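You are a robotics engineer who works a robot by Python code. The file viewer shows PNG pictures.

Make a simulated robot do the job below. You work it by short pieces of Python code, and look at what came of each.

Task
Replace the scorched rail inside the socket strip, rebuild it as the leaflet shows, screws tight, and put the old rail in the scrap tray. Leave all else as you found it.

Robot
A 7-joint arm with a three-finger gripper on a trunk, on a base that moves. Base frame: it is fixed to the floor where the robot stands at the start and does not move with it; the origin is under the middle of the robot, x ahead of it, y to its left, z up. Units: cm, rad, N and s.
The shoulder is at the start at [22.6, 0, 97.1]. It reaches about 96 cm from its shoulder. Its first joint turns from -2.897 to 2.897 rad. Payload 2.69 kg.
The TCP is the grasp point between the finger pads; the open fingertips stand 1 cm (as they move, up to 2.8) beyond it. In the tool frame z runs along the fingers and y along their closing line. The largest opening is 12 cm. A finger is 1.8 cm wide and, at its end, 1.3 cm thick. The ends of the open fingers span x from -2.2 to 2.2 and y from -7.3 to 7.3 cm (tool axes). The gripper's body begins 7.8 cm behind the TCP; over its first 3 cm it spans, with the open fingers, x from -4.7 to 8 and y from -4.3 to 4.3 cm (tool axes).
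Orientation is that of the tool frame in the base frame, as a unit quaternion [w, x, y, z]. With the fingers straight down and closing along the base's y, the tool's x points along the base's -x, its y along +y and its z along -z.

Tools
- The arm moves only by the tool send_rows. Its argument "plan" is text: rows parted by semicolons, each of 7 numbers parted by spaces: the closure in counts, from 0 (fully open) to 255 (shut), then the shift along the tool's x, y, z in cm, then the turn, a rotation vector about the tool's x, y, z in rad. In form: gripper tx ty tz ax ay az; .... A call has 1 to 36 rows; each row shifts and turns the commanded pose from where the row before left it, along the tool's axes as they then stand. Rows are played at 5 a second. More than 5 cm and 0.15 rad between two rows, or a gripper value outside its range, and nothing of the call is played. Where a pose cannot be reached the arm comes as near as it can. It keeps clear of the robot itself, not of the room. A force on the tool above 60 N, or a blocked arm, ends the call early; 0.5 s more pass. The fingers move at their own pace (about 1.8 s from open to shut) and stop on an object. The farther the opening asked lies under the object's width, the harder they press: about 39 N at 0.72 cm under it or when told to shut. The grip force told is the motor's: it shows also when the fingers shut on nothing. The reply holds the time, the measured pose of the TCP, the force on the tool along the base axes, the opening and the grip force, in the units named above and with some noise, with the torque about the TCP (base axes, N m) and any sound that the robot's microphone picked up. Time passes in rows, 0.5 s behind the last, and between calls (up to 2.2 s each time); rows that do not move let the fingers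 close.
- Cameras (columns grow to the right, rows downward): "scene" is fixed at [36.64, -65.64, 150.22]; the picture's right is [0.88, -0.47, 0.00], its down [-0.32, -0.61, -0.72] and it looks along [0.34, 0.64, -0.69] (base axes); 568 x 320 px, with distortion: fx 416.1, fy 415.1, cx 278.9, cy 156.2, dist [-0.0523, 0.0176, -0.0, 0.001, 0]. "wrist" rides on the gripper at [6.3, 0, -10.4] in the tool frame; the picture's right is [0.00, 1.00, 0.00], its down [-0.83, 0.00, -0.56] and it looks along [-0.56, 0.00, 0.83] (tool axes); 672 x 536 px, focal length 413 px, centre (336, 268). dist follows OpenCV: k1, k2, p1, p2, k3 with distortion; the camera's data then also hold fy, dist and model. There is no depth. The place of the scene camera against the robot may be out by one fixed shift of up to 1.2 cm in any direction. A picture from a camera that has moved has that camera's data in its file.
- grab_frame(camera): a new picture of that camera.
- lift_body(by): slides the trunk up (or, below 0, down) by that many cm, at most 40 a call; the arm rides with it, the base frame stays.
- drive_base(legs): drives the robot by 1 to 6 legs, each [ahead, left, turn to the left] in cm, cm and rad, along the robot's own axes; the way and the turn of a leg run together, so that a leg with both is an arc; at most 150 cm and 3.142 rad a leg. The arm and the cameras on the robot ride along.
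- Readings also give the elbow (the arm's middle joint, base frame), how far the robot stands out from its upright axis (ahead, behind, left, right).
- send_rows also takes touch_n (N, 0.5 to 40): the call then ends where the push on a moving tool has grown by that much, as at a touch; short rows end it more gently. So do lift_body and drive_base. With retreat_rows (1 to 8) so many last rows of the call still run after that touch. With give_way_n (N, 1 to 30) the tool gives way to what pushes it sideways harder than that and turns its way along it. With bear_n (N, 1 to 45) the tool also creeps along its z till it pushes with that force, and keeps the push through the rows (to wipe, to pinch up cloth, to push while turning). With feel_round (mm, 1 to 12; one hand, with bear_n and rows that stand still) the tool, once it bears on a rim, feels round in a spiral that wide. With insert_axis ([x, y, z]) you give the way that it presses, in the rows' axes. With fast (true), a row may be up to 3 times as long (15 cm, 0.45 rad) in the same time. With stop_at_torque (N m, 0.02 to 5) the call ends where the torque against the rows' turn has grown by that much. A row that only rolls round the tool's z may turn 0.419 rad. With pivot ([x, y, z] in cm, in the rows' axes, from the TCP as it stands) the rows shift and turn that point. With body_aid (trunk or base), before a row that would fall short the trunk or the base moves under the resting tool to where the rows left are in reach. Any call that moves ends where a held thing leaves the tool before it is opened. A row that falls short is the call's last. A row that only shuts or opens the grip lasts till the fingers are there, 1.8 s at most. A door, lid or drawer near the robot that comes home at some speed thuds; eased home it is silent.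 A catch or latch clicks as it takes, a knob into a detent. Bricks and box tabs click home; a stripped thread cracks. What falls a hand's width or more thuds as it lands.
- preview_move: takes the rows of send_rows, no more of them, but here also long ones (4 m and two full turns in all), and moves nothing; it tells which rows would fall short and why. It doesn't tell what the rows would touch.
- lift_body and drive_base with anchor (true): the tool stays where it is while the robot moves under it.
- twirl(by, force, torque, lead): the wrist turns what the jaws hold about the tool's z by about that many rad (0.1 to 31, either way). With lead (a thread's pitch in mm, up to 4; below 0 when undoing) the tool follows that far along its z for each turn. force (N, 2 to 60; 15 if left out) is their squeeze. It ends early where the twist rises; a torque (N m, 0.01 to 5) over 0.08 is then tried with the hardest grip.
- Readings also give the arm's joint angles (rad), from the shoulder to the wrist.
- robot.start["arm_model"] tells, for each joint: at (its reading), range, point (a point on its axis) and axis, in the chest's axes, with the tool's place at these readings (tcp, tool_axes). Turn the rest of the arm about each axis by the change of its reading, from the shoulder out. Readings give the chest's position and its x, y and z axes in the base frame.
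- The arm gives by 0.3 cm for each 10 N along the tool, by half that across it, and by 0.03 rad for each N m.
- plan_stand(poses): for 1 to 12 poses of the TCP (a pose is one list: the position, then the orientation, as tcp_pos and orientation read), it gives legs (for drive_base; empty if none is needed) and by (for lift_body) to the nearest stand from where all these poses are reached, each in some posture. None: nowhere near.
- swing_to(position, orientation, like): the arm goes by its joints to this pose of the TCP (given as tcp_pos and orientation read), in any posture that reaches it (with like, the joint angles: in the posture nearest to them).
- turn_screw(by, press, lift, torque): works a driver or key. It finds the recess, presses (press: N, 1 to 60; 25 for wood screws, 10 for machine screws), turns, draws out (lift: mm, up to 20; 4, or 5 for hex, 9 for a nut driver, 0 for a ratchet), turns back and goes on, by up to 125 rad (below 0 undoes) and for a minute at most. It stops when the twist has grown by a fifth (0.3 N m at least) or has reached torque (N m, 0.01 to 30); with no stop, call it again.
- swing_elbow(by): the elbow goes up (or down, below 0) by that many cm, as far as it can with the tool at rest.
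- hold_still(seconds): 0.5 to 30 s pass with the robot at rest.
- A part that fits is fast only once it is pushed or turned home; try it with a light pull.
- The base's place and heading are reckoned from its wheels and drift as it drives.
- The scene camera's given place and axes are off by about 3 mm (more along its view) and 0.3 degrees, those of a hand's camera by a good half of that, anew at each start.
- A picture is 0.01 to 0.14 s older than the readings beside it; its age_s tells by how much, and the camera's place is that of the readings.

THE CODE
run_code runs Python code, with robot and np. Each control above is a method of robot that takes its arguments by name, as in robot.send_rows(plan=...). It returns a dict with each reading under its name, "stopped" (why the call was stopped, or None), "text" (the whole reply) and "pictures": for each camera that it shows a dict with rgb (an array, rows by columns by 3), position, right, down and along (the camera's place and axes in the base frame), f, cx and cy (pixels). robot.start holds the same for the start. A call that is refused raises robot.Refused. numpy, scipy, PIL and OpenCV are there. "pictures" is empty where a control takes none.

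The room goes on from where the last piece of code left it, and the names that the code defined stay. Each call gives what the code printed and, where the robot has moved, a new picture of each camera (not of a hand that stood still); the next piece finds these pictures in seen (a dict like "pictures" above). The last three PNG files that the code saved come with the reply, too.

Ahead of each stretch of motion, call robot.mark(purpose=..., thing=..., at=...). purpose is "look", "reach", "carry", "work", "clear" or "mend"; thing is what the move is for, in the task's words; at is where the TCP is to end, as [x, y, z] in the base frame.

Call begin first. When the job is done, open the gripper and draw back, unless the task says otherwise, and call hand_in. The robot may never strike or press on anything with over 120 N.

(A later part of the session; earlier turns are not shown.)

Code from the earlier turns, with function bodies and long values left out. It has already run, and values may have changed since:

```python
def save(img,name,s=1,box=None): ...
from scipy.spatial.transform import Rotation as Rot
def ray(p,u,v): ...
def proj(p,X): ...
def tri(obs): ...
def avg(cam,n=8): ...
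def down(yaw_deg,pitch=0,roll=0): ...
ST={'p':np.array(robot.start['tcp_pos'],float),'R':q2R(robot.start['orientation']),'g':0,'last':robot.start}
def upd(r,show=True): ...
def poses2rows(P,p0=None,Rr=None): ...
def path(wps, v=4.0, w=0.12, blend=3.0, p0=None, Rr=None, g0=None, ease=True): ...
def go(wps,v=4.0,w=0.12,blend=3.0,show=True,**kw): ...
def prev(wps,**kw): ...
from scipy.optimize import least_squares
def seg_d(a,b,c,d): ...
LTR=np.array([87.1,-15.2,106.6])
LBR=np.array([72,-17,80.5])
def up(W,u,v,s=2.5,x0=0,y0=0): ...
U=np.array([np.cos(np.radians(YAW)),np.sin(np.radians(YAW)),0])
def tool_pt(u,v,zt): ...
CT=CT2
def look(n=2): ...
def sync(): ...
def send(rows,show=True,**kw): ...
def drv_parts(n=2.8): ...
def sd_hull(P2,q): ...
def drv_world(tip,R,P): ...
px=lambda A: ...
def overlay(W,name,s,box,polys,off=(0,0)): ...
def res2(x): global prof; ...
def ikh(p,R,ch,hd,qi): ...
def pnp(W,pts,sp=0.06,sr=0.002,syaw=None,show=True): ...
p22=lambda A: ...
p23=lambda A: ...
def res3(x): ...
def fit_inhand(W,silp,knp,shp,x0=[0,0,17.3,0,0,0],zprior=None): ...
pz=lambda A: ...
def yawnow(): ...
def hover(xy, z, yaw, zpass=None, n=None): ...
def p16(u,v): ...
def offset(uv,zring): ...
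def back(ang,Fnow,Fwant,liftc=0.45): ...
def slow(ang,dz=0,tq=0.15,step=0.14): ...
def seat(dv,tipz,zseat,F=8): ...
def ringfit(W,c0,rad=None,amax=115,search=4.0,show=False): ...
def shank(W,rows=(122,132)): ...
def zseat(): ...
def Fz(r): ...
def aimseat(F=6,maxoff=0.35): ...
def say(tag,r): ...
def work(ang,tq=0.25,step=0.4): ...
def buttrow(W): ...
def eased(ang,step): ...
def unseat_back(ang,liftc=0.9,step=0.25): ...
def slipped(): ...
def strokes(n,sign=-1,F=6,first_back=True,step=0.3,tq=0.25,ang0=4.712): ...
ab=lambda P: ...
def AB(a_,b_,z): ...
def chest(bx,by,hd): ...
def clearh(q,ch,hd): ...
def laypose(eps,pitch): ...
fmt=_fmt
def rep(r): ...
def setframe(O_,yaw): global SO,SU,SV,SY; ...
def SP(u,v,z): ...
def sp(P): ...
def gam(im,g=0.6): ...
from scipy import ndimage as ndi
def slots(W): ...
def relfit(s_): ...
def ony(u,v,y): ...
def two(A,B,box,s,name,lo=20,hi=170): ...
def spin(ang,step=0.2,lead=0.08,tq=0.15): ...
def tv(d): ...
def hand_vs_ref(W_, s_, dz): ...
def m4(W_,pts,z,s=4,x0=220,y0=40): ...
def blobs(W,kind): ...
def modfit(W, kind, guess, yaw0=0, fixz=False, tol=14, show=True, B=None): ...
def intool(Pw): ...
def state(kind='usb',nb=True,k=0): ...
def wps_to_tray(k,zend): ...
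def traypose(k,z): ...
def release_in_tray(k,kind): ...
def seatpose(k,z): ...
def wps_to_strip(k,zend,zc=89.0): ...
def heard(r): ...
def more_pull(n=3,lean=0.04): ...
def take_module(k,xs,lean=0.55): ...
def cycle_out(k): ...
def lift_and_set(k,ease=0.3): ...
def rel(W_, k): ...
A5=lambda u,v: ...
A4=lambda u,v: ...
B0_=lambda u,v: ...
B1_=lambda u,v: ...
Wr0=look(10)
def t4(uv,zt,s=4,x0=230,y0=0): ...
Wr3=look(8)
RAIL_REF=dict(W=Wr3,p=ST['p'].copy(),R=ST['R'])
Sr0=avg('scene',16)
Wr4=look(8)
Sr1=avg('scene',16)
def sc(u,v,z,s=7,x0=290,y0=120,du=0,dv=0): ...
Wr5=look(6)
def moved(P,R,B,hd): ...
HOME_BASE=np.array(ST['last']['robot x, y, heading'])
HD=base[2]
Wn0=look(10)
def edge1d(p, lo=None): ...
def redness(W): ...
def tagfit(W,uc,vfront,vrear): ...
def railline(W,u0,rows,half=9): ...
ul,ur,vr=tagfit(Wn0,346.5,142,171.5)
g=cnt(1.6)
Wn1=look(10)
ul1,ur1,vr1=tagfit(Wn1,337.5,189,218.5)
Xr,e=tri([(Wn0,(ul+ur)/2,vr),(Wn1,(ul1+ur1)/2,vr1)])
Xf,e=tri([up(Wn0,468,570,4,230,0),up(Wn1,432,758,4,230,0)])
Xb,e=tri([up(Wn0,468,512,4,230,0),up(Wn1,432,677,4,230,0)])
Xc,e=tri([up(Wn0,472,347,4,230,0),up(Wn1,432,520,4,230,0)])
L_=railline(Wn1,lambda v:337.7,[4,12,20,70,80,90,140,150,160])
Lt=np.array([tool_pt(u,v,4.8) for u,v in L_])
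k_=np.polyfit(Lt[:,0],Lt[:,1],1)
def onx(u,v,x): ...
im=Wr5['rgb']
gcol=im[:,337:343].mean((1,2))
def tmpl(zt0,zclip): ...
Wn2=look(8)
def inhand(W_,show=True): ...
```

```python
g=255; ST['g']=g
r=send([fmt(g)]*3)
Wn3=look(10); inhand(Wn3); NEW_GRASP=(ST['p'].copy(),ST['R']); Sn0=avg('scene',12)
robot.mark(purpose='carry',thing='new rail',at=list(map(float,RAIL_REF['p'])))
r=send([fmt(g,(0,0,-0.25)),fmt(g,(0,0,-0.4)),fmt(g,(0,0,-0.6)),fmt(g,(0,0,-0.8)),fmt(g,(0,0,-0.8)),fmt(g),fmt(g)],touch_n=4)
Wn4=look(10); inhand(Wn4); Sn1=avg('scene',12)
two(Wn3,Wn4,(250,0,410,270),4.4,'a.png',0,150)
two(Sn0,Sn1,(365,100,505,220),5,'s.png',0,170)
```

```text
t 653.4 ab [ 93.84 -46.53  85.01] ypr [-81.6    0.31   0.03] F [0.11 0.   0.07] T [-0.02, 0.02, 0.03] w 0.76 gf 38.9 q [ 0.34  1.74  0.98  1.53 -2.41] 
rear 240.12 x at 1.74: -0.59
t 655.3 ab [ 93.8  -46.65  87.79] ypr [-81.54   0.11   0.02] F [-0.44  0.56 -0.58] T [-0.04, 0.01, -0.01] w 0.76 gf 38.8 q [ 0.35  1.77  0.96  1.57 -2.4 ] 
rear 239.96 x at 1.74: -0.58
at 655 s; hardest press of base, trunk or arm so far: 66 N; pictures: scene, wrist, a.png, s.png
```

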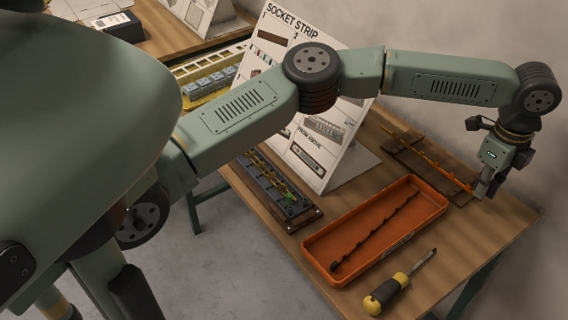

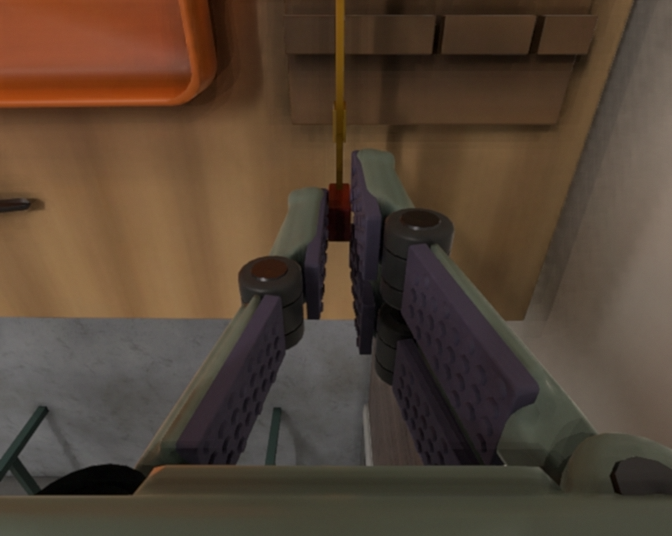

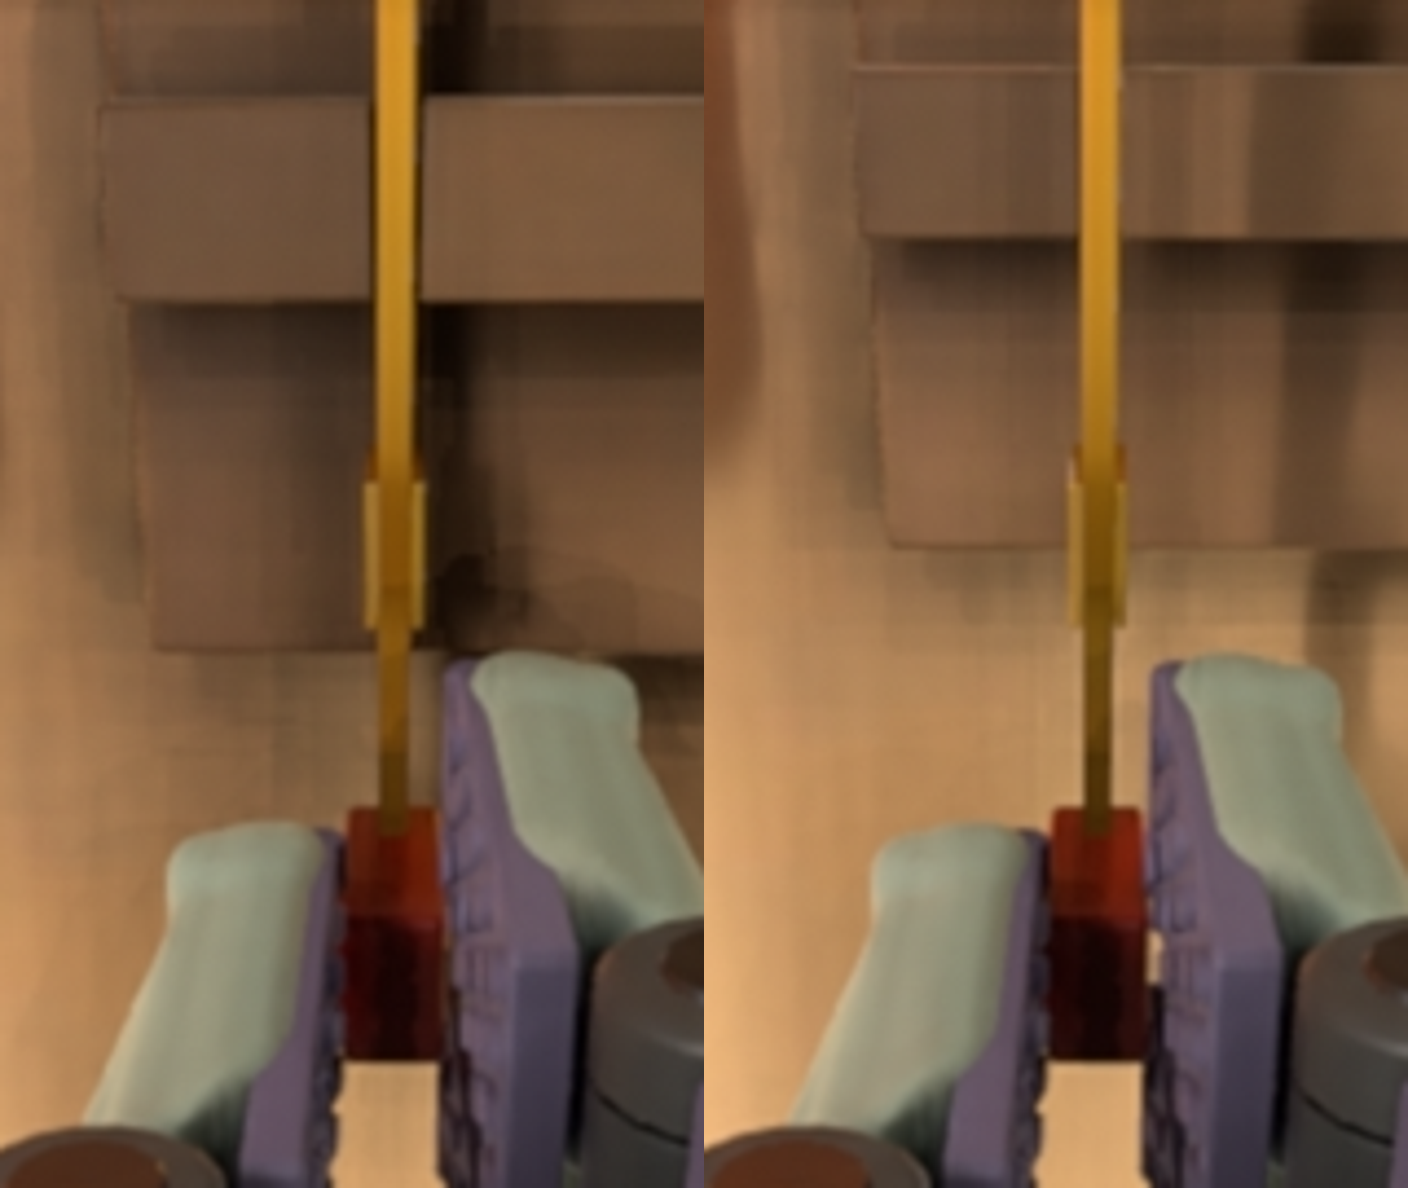

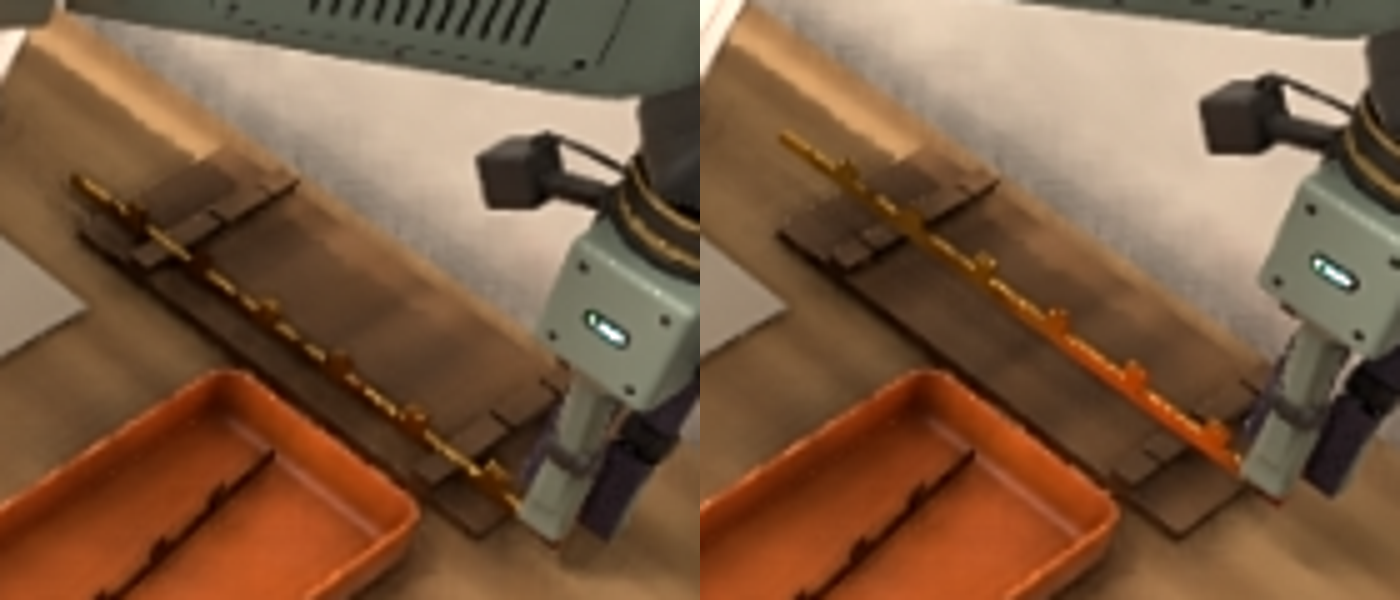

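```python
p0=ST['p'].copy(); zc=91.5
wps=[(np.r_[p0[:2],zc],None,None),(AB(86,-53,zc),down(258),None),(AB(76,-51,zc),down(226),None),(AB(65,-41,zc),down(178),None)]
q=np.array(ST['last']['joint angles']); CH=np.array(ST['last']['chest position'])
for pp,RR,_ in path(wps,3.0,0.09,2.5):
    q,e=ikh(pp,RR,CH,HD,q); tip=pp+RR.apply([28.6,0,4.0]); t0=pp+RR.apply([0,0,4.0]); cam=pp+RR.apply([9,0,-10.4])
    print(np.round(ab(pp),1),'tip',np.round(ab(tip)[:2],1),np.round(q[[0,1,3,5,6]],2),e,np.round(clearh(q,CH,HD),1),'rail %.1f cam %.1f'%(seg_d(t0,tip,LTR,LBR),seg_d(cam,cam+[0,0,1],LTR,LBR)))
prev(wps,v=3.0,w=0.09,blend=2.5)
```

```text
[ 93.8 -46.7  89.2] tip [ 93.2 -18. ] [ 0.35  1.79  0.94  1.59 -2.39] 0.0 [18.2 11.  22.6] rail 18.5 cam 15.9
[ 93.3 -47.1  91.3] tip [ 93.2 -18.5] [ 0.36  1.81  0.94  1.62 -2.38] 0.0 [18.9 12.1 22.7] rail 17.3 cam 15.3
[ 91.5 -48.5  91.5] tip [ 93.9 -20. ] [ 0.35  1.82  1.02  1.61 -2.36] 0.0 [19.2 12.9 23.5] rail 17.3 cam 15.9
[ 89.6 -50.   91.5] tip [ 94.5 -21.8] [ 0.34  1.83  1.1   1.61 -2.35] 0.0 [19.4 13.8 24.5] rail 17.4 cam 16.9
[ 87.8 -51.6  91.5] tip [ 95.  -23.9] [ 0.34  1.83  1.16  1.6  -2.33] 0.0 [19.6 14.7 25.6] rail 17.8 cam 18.0
[ 86.  -52.6  91.5] tip [ 95.6 -25.7] [ 0.33  1.84  1.23  1.6  -2.3 ] 0.0 [19.8 15.4 26.5] rail 18.2 cam 18.9
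[ 84.4 -52.7  91.5] tip [ 96.2 -26.7] [ 0.31  1.84  1.3   1.59 -2.26] 0.0 [20.  15.7 26.5] rail 18.6 cam 19.0
[ 82.8 -52.4  91.5] tip [ 96.9 -27.5] [ 0.27  1.85  1.38  1.58 -2.22] 0.0 [20.2 15.9 26.2] rail 18.9 cam 18.9
[ 81.3 -52.1  91.5] tip [ 97.4 -28.5] [ 0.24  1.85  1.45  1.58 -2.18] 0.0 [20.4 16.2 25.9] rail 19.1 cam 18.8
[ 79.7 -51.7  91.5] tip [ 97.9 -29.6] [ 0.22  1.85  1.52  1.58 -2.13] 0.0 [20.6 16.5 25.6] rail 19.3 cam 18.9
[ 78.2 -51.4  91.5] tip [ 98.2 -31. ] [ 0.19  1.85  1.58  1.58 -2.09] 0.0 [20.8 16.9 25.4] rail 19.5 cam 19.0
[ 76.7 -51.1  91.5] tip [ 98.3 -32.4] [ 0.17  1.85  1.64  1.57 -2.04] 0.0 [21.  17.4 25.2] rail 19.7 cam 19.1
[ 75.4 -50.4  91.5] tip [ 98.5 -33.6] [ 0.13  1.85  1.7   1.57 -1.99] 0.0 [21.2 17.7 24.7] rail 19.8 cam 19.0
[ 74.2 -49.4  91.5] tip [ 98.8 -34.7] [ 0.1   1.84  1.76  1.58 -1.93] 0.0 [21.5 18.  23.9] rail 19.6 cam 18.6
[ 73.1 -48.4  91.5] tip [ 98.8 -35.8] [ 0.06  1.84  1.82  1.58 -1.86] 0.0 [21.8 18.3 23.1] rail 19.3 cam 18.3
[ 72.  -47.3  91.5] tip [ 98.6 -37.1] [ 0.02  1.83  1.87  1.58 -1.8 ] 0.0 [22.2 18.7 22.4] rail 18.9 cam 18.0
[ 70.8 -46.3  91.5] tip [ 98.3 -38.4] [-0.01  1.83  1.93  1.59 -1.73] 0.0 [22.5 19.1 21.8] rail 18.5 cam 17.8
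[ 69.7 -45.3  91.5] tip [ 97.8 -39.7] [-0.05  1.82  1.98  1.59 -1.66] 0.0 [22.9 19.6 21.2] rail 18.0 cam 17.6
[ 68.6 -44.2  91.5] tip [ 97.  -41.1] [-0.08  1.81  2.03  1.6  -1.6 ] 0.0 [23.3 20.1 20.8] rail 17.5 cam 17.5
[ 67.4 -43.2  91.5] tip [ 96.  -42.6] [-0.12  1.8   2.08  1.6  -1.53] 0.0 [23.7 20.7 20.4] rail 17.0 cam 17.5
[ 66.3 -42.2  91.5] tip [ 94.8 -44. ] [-0.15  1.79  2.13  1.61 -1.46] 0.0 [24.2 21.3 20.1] rail 16.5 cam 17.6
[ 65.4 -41.4  91.5] tip [ 93.7 -45.1] [-0.18  1.78  2.16  1.62 -1.4 ] 0.0 [24.6 21.8 19.9] rail 16.2 cam 17.6
[ 65.  -41.   91.5] tip [ 93.2 -45.6] [-0.19  1.78  2.18  1.62 -1.38] 0.0 [24.7 22.  19.9] rail 16.0 cam 17.7
23 rows
every row is in reach
at 655 s; hardest press of base, trunk or arm so far: 66 N; pictures: scene, wrist
```

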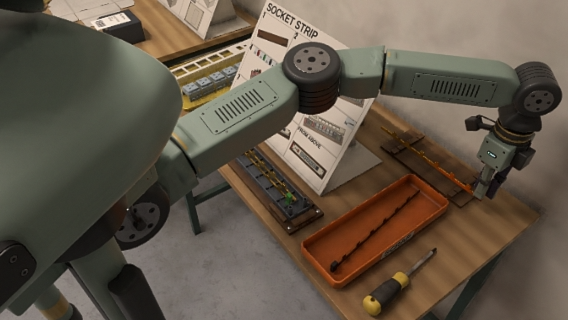

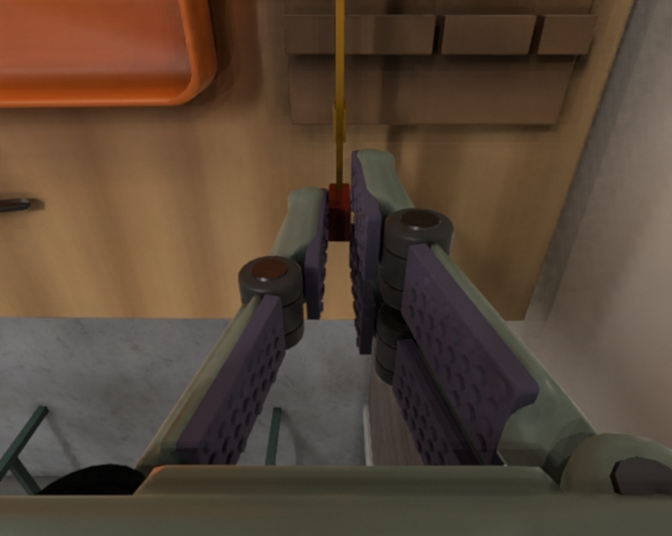

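```python
base=np.array(ST['last']['robot x, y, heading']); dB=np.r_[HOME_BASE[:2]-base[:2],0]; print(ab(dB))
pe=np.r_[RAIL_REF['p'][:2],91.0]-dB-0.5*U
wps=[(np.r_[p0[:2],zc],None,None),(AB(79,-47,zc),down(243),None),(AB(66.5,-38,zc),down(178),None),(pe,down(97.9),None)]
q=np.array(ST['last']['joint angles']); mn=[]
for pp,RR,_ in path(wps,3.2,0.10,3.0):
    q,e=ikh(pp,RR,CH,HD,q); tip=pp+RR.apply([28.6,0,4.0]); t0=pp+RR.apply([0,0,4.0]); cam=pp+RR.apply([9,0,-10.4])
    mn.append([e,*clearh(q,CH,HD),seg_d(t0,tip,LTR,LBR),seg_d(cam,cam+[0,0,1],LTR,LBR),106-ab(tip)[0]])
print(np.round(np.min(mn,0),1),np.max(mn,0)[0],np.round(q,2),len(mn))
if np.min(mn,0)[1:].min()>5 and np.max(mn,0)[0]<0.1:
    r=go(wps,v=3.2,w=0.10,blend=3.0,show=False); sync(); rep(r)
    Wn5=look(6); inhand(Wn5)
    d_=Rot.from_euler('z',-base[2]).apply(dB)
    r=robot.drive_base(legs=[[float(d_[0]),float(d_[1]),float(HOME_BASE[2]-base[2])]]); upd(r,False); sync(); rep(r); print(r['robot x, y, heading'])
    HD=r['robot x, y, heading'][2]; CH=np.array(r['chest position'])
Wn6=look(10); inhand(Wn6); Sn2=avg('scene',16)
two(Wn4,Wn6,(250,0,410,270),4.4,'a.png',0,150)
save(gam(Sn2['rgb'],0.6),'s.png',8,(175,75,335,235))
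```

```text
[-2.91 24.8   0.  ]
[ 0.  18.3 11.  13.5  7.2 12.8  7. ] 0.0 [-0.82  1.67  1.27  2.35  1.28  1.71  0.47] 34
t 662.6 ab [ 63.28 -20.61  90.86] ypr [97.82  0.12  0.12] F [ 0.8 -0.5 -0.6] T [0.07, 0.04, 0.02] w 0.76 gf 38.7 q [-0.82  1.67  2.35  1.71  0.48] 
rear 240.11 x at 1.74: -0.59
t 664.8 ab [60.5   4.07 90.72] ypr [97.66  0.22  0.01] F [ 0.3  0.2 -0.9] T [0.03, -0.01, 0.0] w 0.76 gf 38.9 q [-0.82  1.67  2.35  1.71  0.48] 
[9.42, -8.85, 0.602]
rear 240.27 x at 1.74: -0.59
at 665 s; hardest press of base, trunk or arm so far: 66 N; pictures: scene, wrist, a.png, s.png
```

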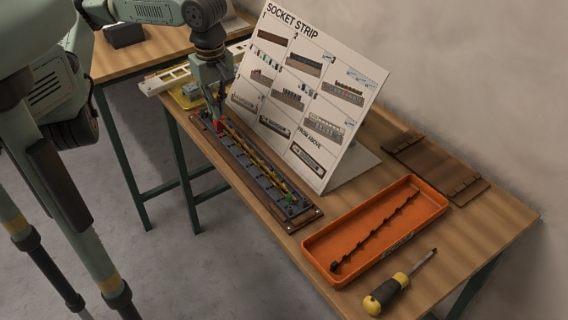

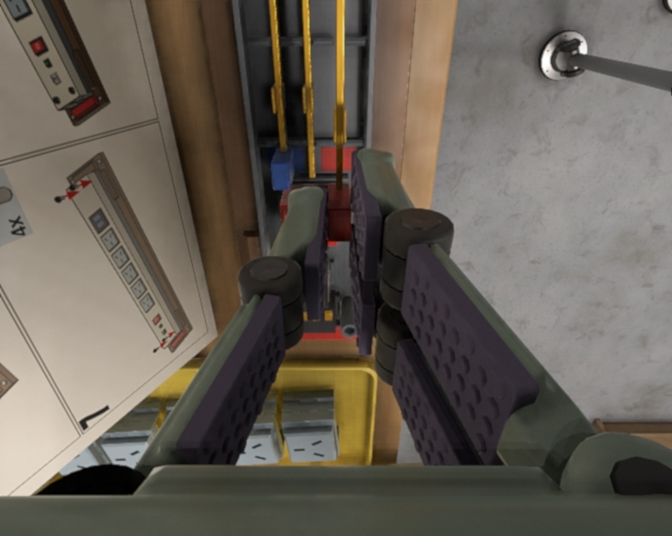

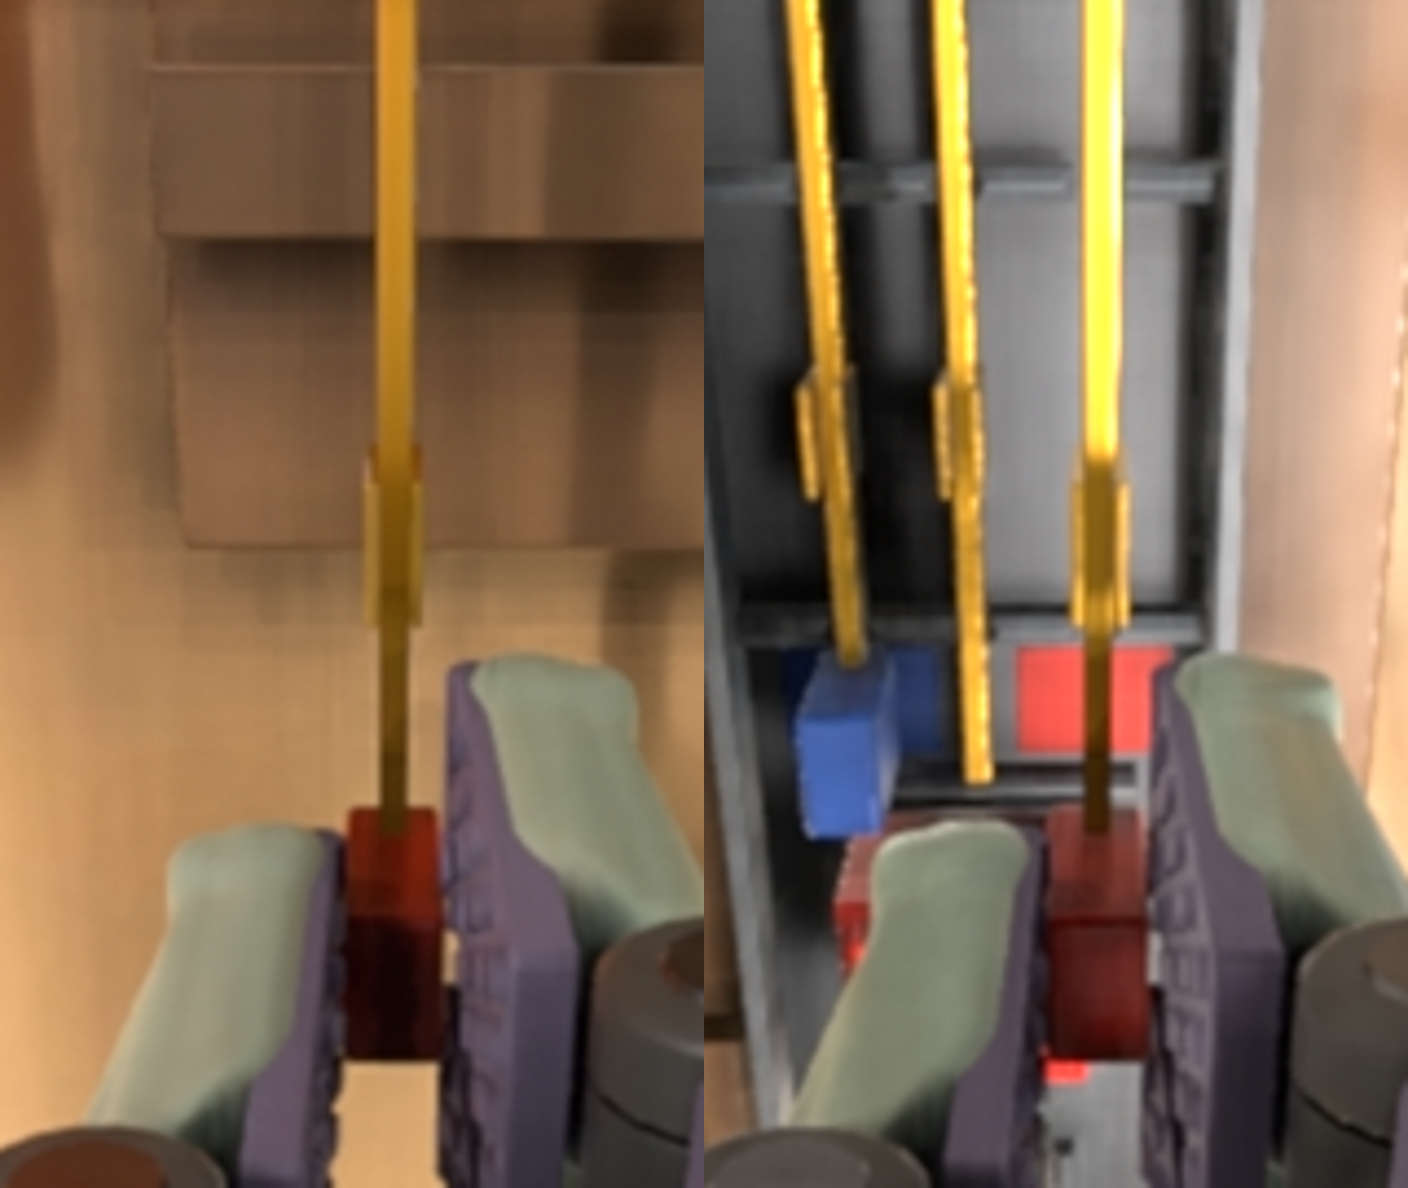

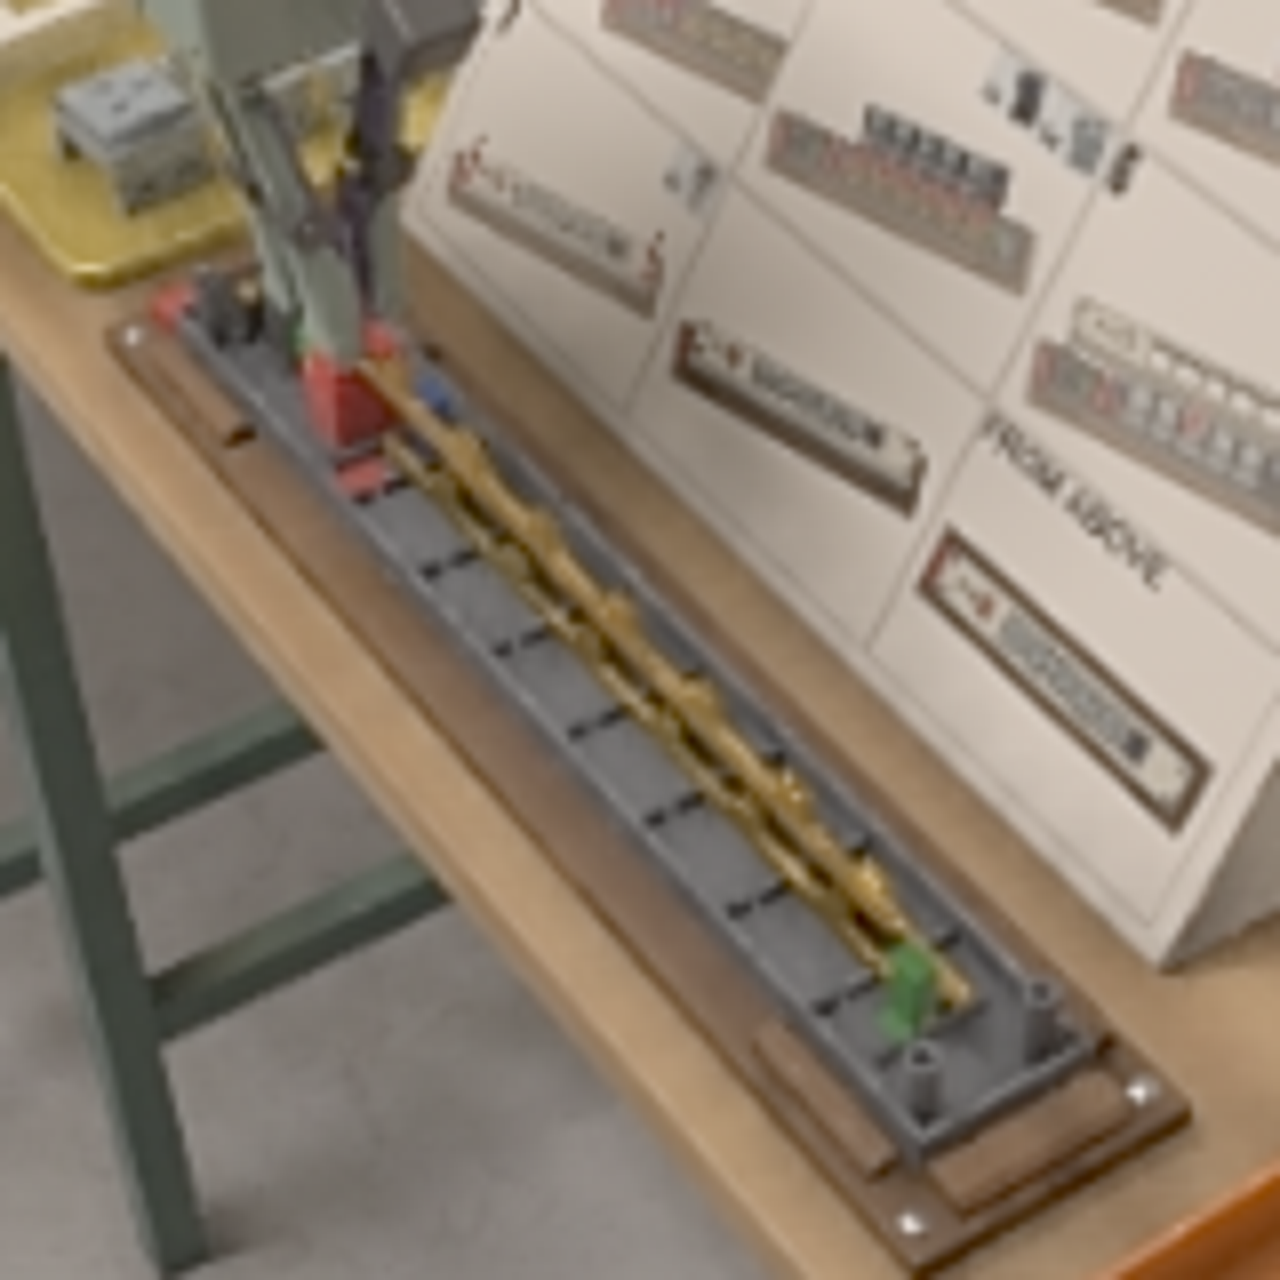

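```python
def gold(W): im=W['rgb']; return (im[:,:,0]+im[:,:,1])/2-im[:,:,2]
def track(W,u_top,rows,half=8):
    G_=gold(W); out=[]; uc=u_top; vprev=None; slope=0
    for v in rows:
        if len(out)>=3: k=np.polyfit([o[1] for o in out],[o[0] for o in out],1); uc=np.polyval(k,v)
        i0=int(round(uc))-half; p=G_[v-1:v+2,i0:i0+2*half+1].mean(0); p=p-max(min(p[0],p[-1]),0); top=np.sort(p)[-4:].mean(); h=0.5*top
        idx=np.nonzero(p>h)[0]; a,b=idx[0],idx[-1]
        if a==0 or b==len(p)-1: continue
        l=a-(p[a]-h)/(p[a]-p[a-1]); r_=b+(p[b]-h)/(p[b]-p[b+1]); out.append((i0+(l+r_)/2,v,r_-l)); uc=out[-1][0]
    return np.array(out)
ZR=82.25   # top of the rails' strip when seated
def railstate(W,dzh,verbose=True):
    # dzh: about how far the held rail is above its seat
    zt_=ST['p'][2]-ZR; zt_=3.35+dzh
    def vrow(x,z): return proj(CT,np.array([x,0,z]))[1]
    rows=[v for v in range(3,int(vrow(1.05,zt_)),3) if not (vrow(3.95,zt_)-2<v<vrow(2.1,zt_-0.6)+2)]
    res={}
    for nm,y0 in (('g',0.1-1.28),('b',0.1-2.56)):
        ut=proj(CT,np.array([6.1,y0,zt_]))[0]; pr=gold(W)[2:6].mean(0); i0=int(ut)-13; ut=i0+np.argmax(ndi.uniform_filter1d(pr,6)[i0:i0+27])
        T=track(W,ut,rows); k=np.polyfit(T[:,1],T[:,0],1); res[nm]=k
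        if verbose: print(nm,len(T),np.round(k,4),'res %.2f'%np.std(T[:,0]-np.polyval(k,T[:,1])),'w',np.round(T[[0,-1],2],1))
    T=track(W,340,[v for v in range(3,182,3) if not 96<v<148]); kh=np.polyfit(T[:,1],T[:,0],1)
    if verbose: print('held',len(T),np.round(kh,4),'res %.2f'%np.std(T[:,0]-np.polyval(kh,T[:,1])))
    def line(k,z):
        A_,B_=[tool_pt(np.polyval(k,v),v,z) for v in (5,150)]; s=(A_[1]-B_[1])/(A_[0]-B_[0]); return A_[1]-s*A_[0],s
    yt,st=line(2*res['g']-res['b'],zt_); yg,sg=line(res['g'],zt_); yb,sb=line(res['b'],zt_); yh,sh=line(kh,3.35)
    print('target y0 %.3f slope %.2f deg (g %.2f b %.2f, spacing %.3f) | held y0 %.3f slope %.2f'%(yt,np.degrees(st),np.degrees(sg),np.degrees(sb),yg-yb+3*(sg-sb),yh,np.degrees(sh)))
    return yt,st,yh,sh,sg
def bluetag(W,zt_):
    im=W['rgb']; bl=(im[:,:,2]-im[:,:,0])/(im.mean(2)+10)
    u,v=proj(CT,np.array([-0.6,0.1-2.56,zt_])); u=int(u); v=int(v)
    pr=im[v-14:v+12,u-7:u-2,2].mean(1)-im[v-14:v+12,u-7:u-2,0].mean(1); vr=v-14+edge1d(pr); X=tool_pt(u,vr,zt_); print('blue tag rear row %.2f x %.2f'%(vr,X[0])); return X[0]
dzh=ST['p'][2]-85.59; print(dzh)
rs=railstate(Wn6,dzh); xb=bluetag(Wn6,1.74+dzh)
print('reference pictures'); railstate.__defaults__=(True,)
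bluetag(Wr3,1.74); bluetag(Wr4,1.74+1.97); bluetag(Wr0,4.36)
```

```text
5.134332252882558
g 26 [  0.04 305.03] res 0.09 w [6.7 6.1]
b 26 [  0.07 272.2 ] res 0.06 w [7.  6.4]
held 37 [  0.   339.79] res 1.01
target y0 0.097 slope -0.45 deg (g -0.17 b 0.10, spacing 1.274) | held y0 0.138 slope -0.51
blue tag rear row 189.69 x -0.95
reference pictures
blue tag rear row 245.36 x -0.79
blue tag rear row 219.18 x -0.80
blue tag rear row 213.19 x -0.87
at 665 s; hardest press of base, trunk or arm so far: 66 N; pictures: none, as the robot has not moved
```

```python
def edgeline(W,y0,zt_,rows,chan,half=5,sign=None):
    im=W['rgb']; G_=chan(im); pts=[]
    A_,B_=proj(CT,np.array([6.1,y0,zt_])),proj(CT,np.array([-3,y0,zt_])); k=np.polyfit([A_[1],B_[1]],[A_[0],B_[0]],1)
    for it in range(2):
        pts=[]
        for v in rows:
            i0=int(round(np.polyval(k,v)))-half; p=G_[v-1:v+2,i0:i0+2*half+1].mean(0); pts.append((i0+edge1d(p),v))
        pts=np.array(pts); ok=np.ones(len(pts),bool)
        for j in range(3):
            k=np.polyfit(pts[ok,1],pts[ok,0],1); e=pts[:,0]-np.polyval(k,pts[:,1]); ok=np.abs(e)<max(0.25,2*np.median(np.abs(e))*1.5)
        half=4
    A_,B_=[tool_pt(np.polyval(k,v),v,zt_) for v in (5,150)]; s=(A_[1]-B_[1])/(A_[0]-B_[0])
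    return A_[1]-s*A_[0],s,np.std(e[ok]),ok.sum()
warm=lambda im:(im[:,:,0]-im[:,:,2])/(im.mean(2)+10)
def walls(W,dzh):
    zt_=3.16+dzh; out=[]
    for y0,rows in ((0.1+1.28-2.56-0.28+2.8+0.2,range(3,135,3)),(0.1-1.28-2.8,range(3,int(proj(CT,np.array([-2.5,0,zt_]))[1]),3))):
        o=edgeline(W,y0,zt_,list(rows),warm,half=7); out.append(o); print('  wall y0 %.3f slope %.2f res %.2f n %d'%(o[0],np.degrees(o[1]),o[2],o[3]))
    yc=(out[0][0]+out[1][0])/2; s=(out[0][1]+out[1][1])/2; print('  centre %.3f -> red line %.3f slope %.2f'%(yc,yc+1.28,np.degrees(s))); return yc+1.28,s
def heldline(W,rows):
    T=track(W,340,rows); k=np.polyfit(T[:,1],T[:,0],1); A_,B_=[tool_pt(np.polyval(k,v),v,3.35) for v in (5,150)]; s=(A_[1]-B_[1])/(A_[0]-B_[0])
    print('  held y0 %.3f y6 %.3f slope %.2f res %.2f'%(A_[1]-s*A_[0],A_[1],np.degrees(s),np.std(T[:,0]-np.polyval(k,T[:,1])))); return A_[1]-s*A_[0],s
print('now'); walls(Wn6,dzh); heldline(Wn6,range(3,92,3))
print('rack'); heldline(Wn4,range(3,92,3)); heldline(Wn4,[v for v in range(3,182,3) if not 96<v<148]); heldline(Wn5,range(3,92,3))
print('old seated'); walls(Wr3,0); 
for nm,y0 in (('g',-1.18),('b',-2.46)):
    pass
im=Wr3['rgb']; print(np.round(im[5,335:352].mean(1)),np.round(im[100,333:350].mean(1)))
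print('old lifted'); walls(Wr4,1.97)
```

```text
now
  wall y0 1.574 slope -0.38 res 0.10 n 44
  wall y0 -4.007 slope -0.21 res 0.07 n 68
  centre -1.217 -> red line 0.063 slope -0.30
  held y0 0.111 y6 0.088 slope -0.22 res 0.13
rack
  held y0 0.088 y6 0.077 slope -0.11 res 0.04
  held y0 0.116 y6 0.072 slope -0.41 res 0.62
  held y0 0.028 y6 0.102 slope 0.69 res 0.47
old seated
  wall y0 1.673 slope 0.44 res 0.11 n 44
  wall y0 -3.880 slope 0.59 res 0.09 n 84
  centre -1.103 -> red line 0.177 slope 0.51
[13. 15. 19. 20. 21. 33. 43. 45. 44. 44. 44. 44. 44. 55. 76. 82. 81.] [23. 19. 17. 18. 21. 23. 31. 37. 38. 37. 37. 36. 36. 50. 73. 78. 77.]
old lifted
  wall y0 1.653 slope 0.27 res 0.11 n 44
  wall y0 -3.900 slope 0.38 res 0.08 n 79
  centre -1.124 -> red line 0.156 slope 0.33
at 665 s; hardest press of base, trunk or arm so far: 66 N; pictures: none, as the robot has not moved
```

```python
Rg_=NEW_GRASP[1]; xw=Rg_.apply([1,0,0]); dr=Rg_.inv().apply(np.r_[xw[:2],0]/np.linalg.norm(xw[:2])); print('rail dir in tool',dr,'now rise per 28 cm',28*ST['R'].apply(dr)[2])
def rail_adjust(dx,dy,dyaw,rise,dz,n=3):
    # shift and turn in the tool frame; rise = how much higher the far end is to be than the tag end
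    R=ST['R']*Rot.from_euler('z',dyaw); d=R.apply(dr); yaw=np.degrees(np.arctan2(-d[1],-d[0]))
    R=down(yaw); cur=np.arcsin(R.apply(dr)[2]); R=R*Rot.from_euler('y',rise/28.0-cur)
    grip_pt=ST['p']+ST['R'].apply([dx,dy,3.0]); P=grip_pt-[0,0,dz]-R.apply([0,0,3.0])
    w=np.cumsum([1.0]*(n-1)+[0.5])/(n-0.5); p0=ST['p'].copy(); P0=np.r_[P[:2],p0[2]]
    return poses2rows([(P0+(P-P0)*k,R,255) for k in w])
rows=rail_adjust(-0.34,-0.01,np.radians(-0.2),0.25,dzh-1.75,n=4); print(rows)
r=send(rows,touch_n=3)
Wn7=look(10); dzh=ST['p'][2]-85.59; print('dzh',dzh,'rise',28*ST['R'].apply(dr)[2])
walls(Wn7,dzh); railstate(Wn7,dzh,False); heldline(Wn7,range(3,92,3)); bluetag(Wn7,1.74+dzh); inhand(Wn7)
Sn3=avg('scene',24)
two(Wr4,Wn7,(250,0,410,270),4.4,'a.png',0,170)
two(Sr1,Sn3,(245,160,320,225),9.5,'s.png',0,190)
```

```text
rail dir in tool [ 1.   -0.    0.01] now rise per 28 cm -0.042008853706668486
['255 -0.375 -0.010 0.966 0.00019 0.01043 -0.00349', '255 -0.014 0.000 0.967 0.00000 0.00000 0.00000', '255 -0.014 0.000 0.967 0.00000 0.00000 0.00000', '255 -0.007 0.000 0.484 0.00000 0.00000 0.00000']
t 667.5 ab [60.49  4.38 87.7 ] ypr [97.63  0.63 -0.09] F [-0.2 -1.   0.2] T [0.07, -0.01, -0.02] w 0.76 gf 38.2 q [-0.84  1.63  2.38  1.67  0.49] 
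dzh 2.1122984766057016 rise 0.15745768485028935
  wall y0 1.568 slope -0.40 res 0.10 n 44
  wall y0 -4.023 slope -0.06 res 0.07 n 78
  centre -1.227 -> red line 0.053 slope -0.23
target y0 0.084 slope -0.23 deg (g -0.09 b 0.04, spacing 1.277) | held y0 0.083 slope 0.09
  held y0 0.109 y6 0.088 slope -0.19 res 0.12
blue tag rear row 214.34 x -0.67
rear 240.42 x at 1.74: -0.60
at 667 s; hardest press of base, trunk or arm so far: 66 N; pictures: scene, wrist, a.png, s.png
```

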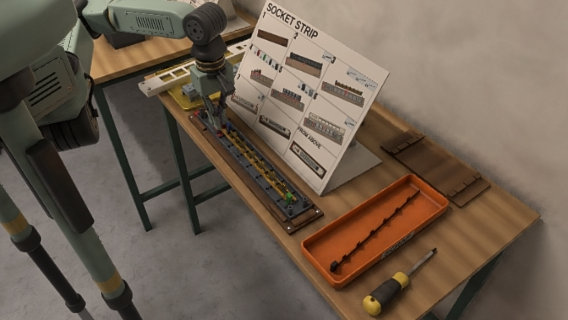

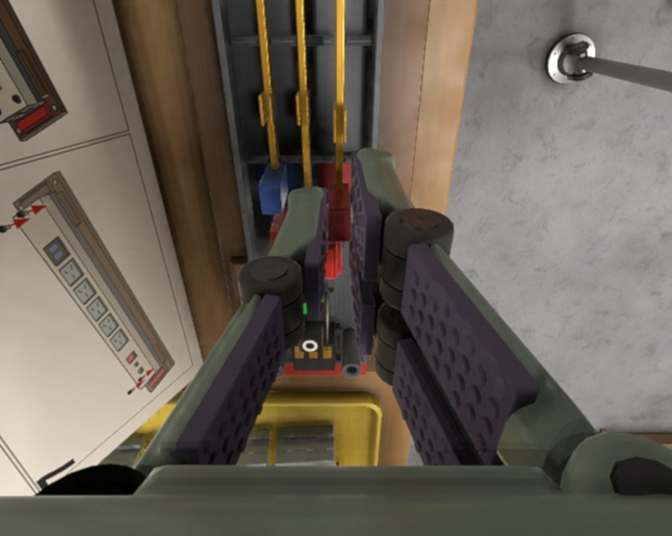

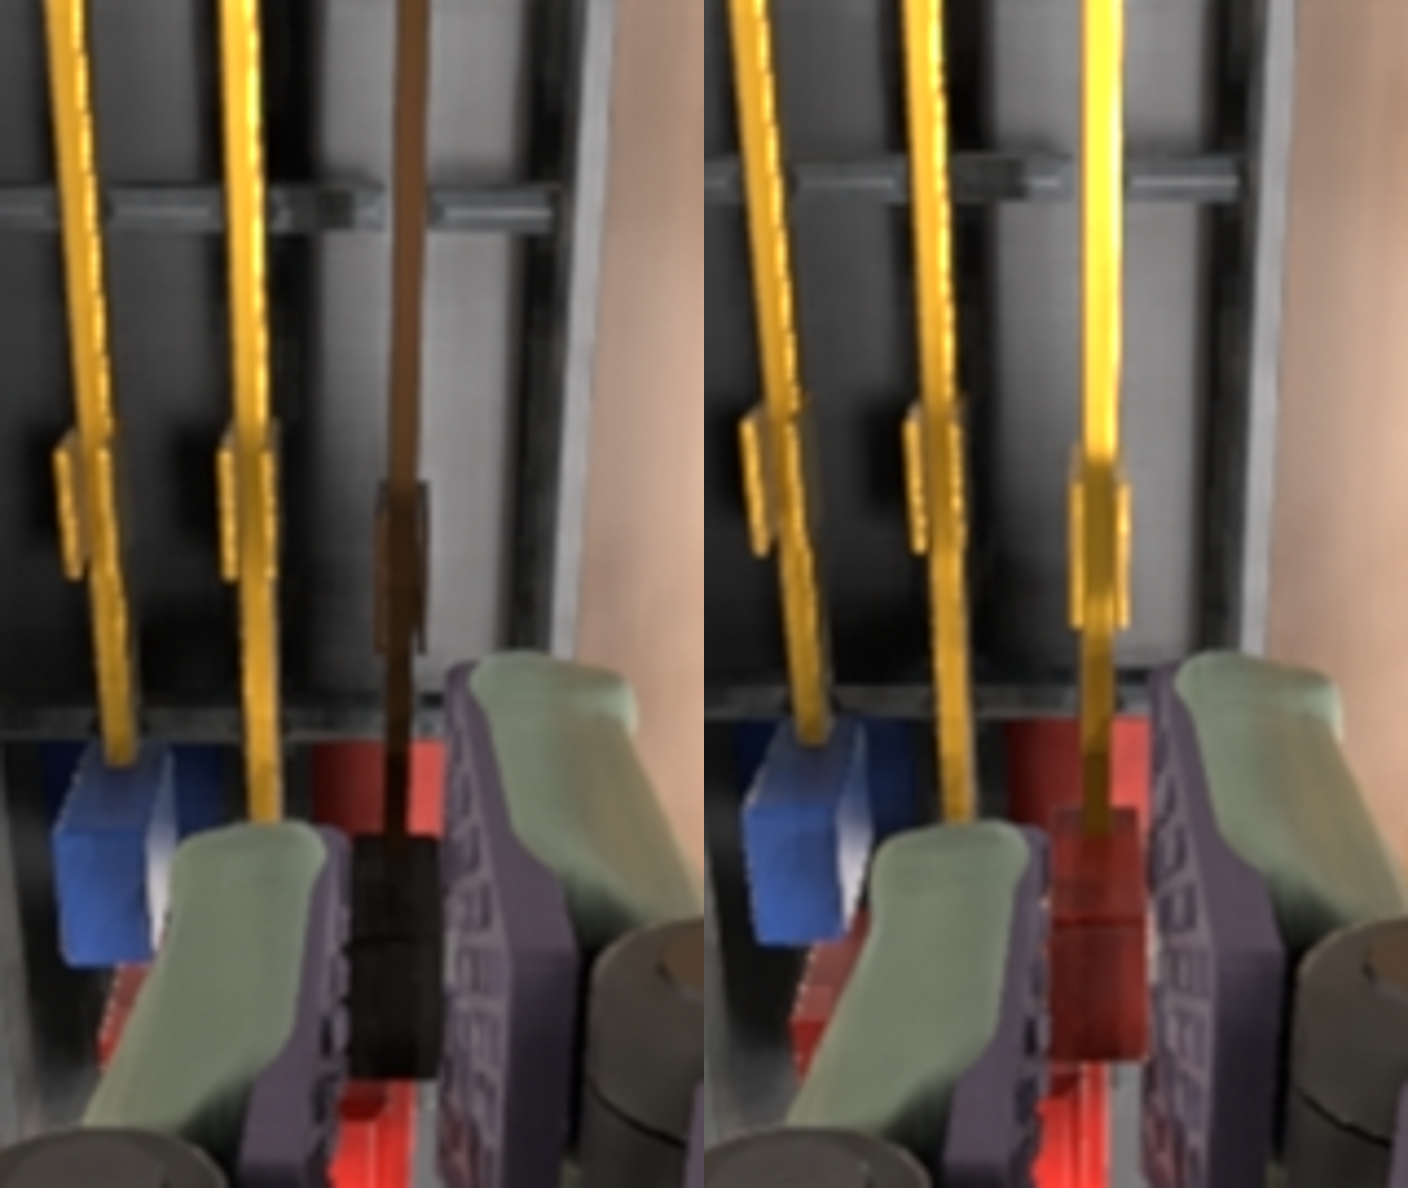

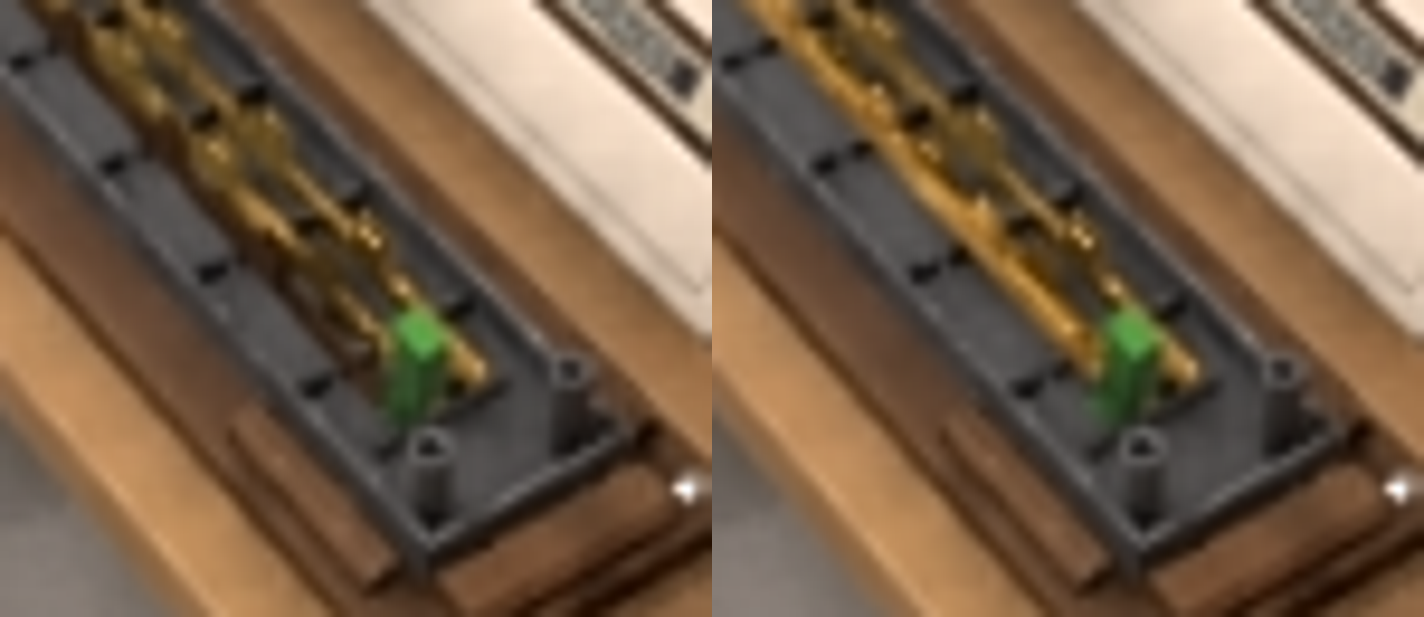

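```python
g=255
r=send([fmt(g,(0,-0.015,0.45)),fmt(g,(0,0,0.35)),fmt(g,(0,0,0.25)),fmt(g,(0,0,0.25)),fmt(g,(0,0,0.2)),fmt(g),fmt(g)],touch_n=2.5)
Wn8=look(10); dzh=ST['p'][2]-85.59; print('dzh',dzh,'rise',28*ST['R'].apply(dr)[2])
walls(Wn8,dzh); heldline(Wn8,range(3,92,3)); bluetag(Wn8,1.74+dzh); inhand(Wn8)
Sn4=avg('scene',24)
two(Wr3,Wn8,(250,0,410,270),4.4,'a.png',0,170)
two(Sr0,Sn4,(245,160,320,225),9.5,'s.png',0,190)
```

```text
t 669.0 ab [60.52  4.34 86.17] ypr [97.7   0.57 -0.15] F [-0.21 -0.17 -0.59] T [0.02, -0.02, -0.02] w 0.76 gf 38.9 q [-0.85  1.61  2.39  1.66  0.49] 
dzh 0.5844064731627725 rise 0.1279138160264255
  wall y0 1.590 slope -0.25 res 0.09 n 43
  wall y0 -3.962 slope -0.04 res 0.09 n 85
  centre -1.186 -> red line 0.094 slope -0.15
  held y0 0.106 y6 0.088 slope -0.17 res 0.12
blue tag rear row 232.26 x -0.61
rear 240.31 x at 1.74: -0.59
at 669 s; hardest press of base, trunk or arm so far: 66 N; pictures: scene, wrist, a.png, s.png
```

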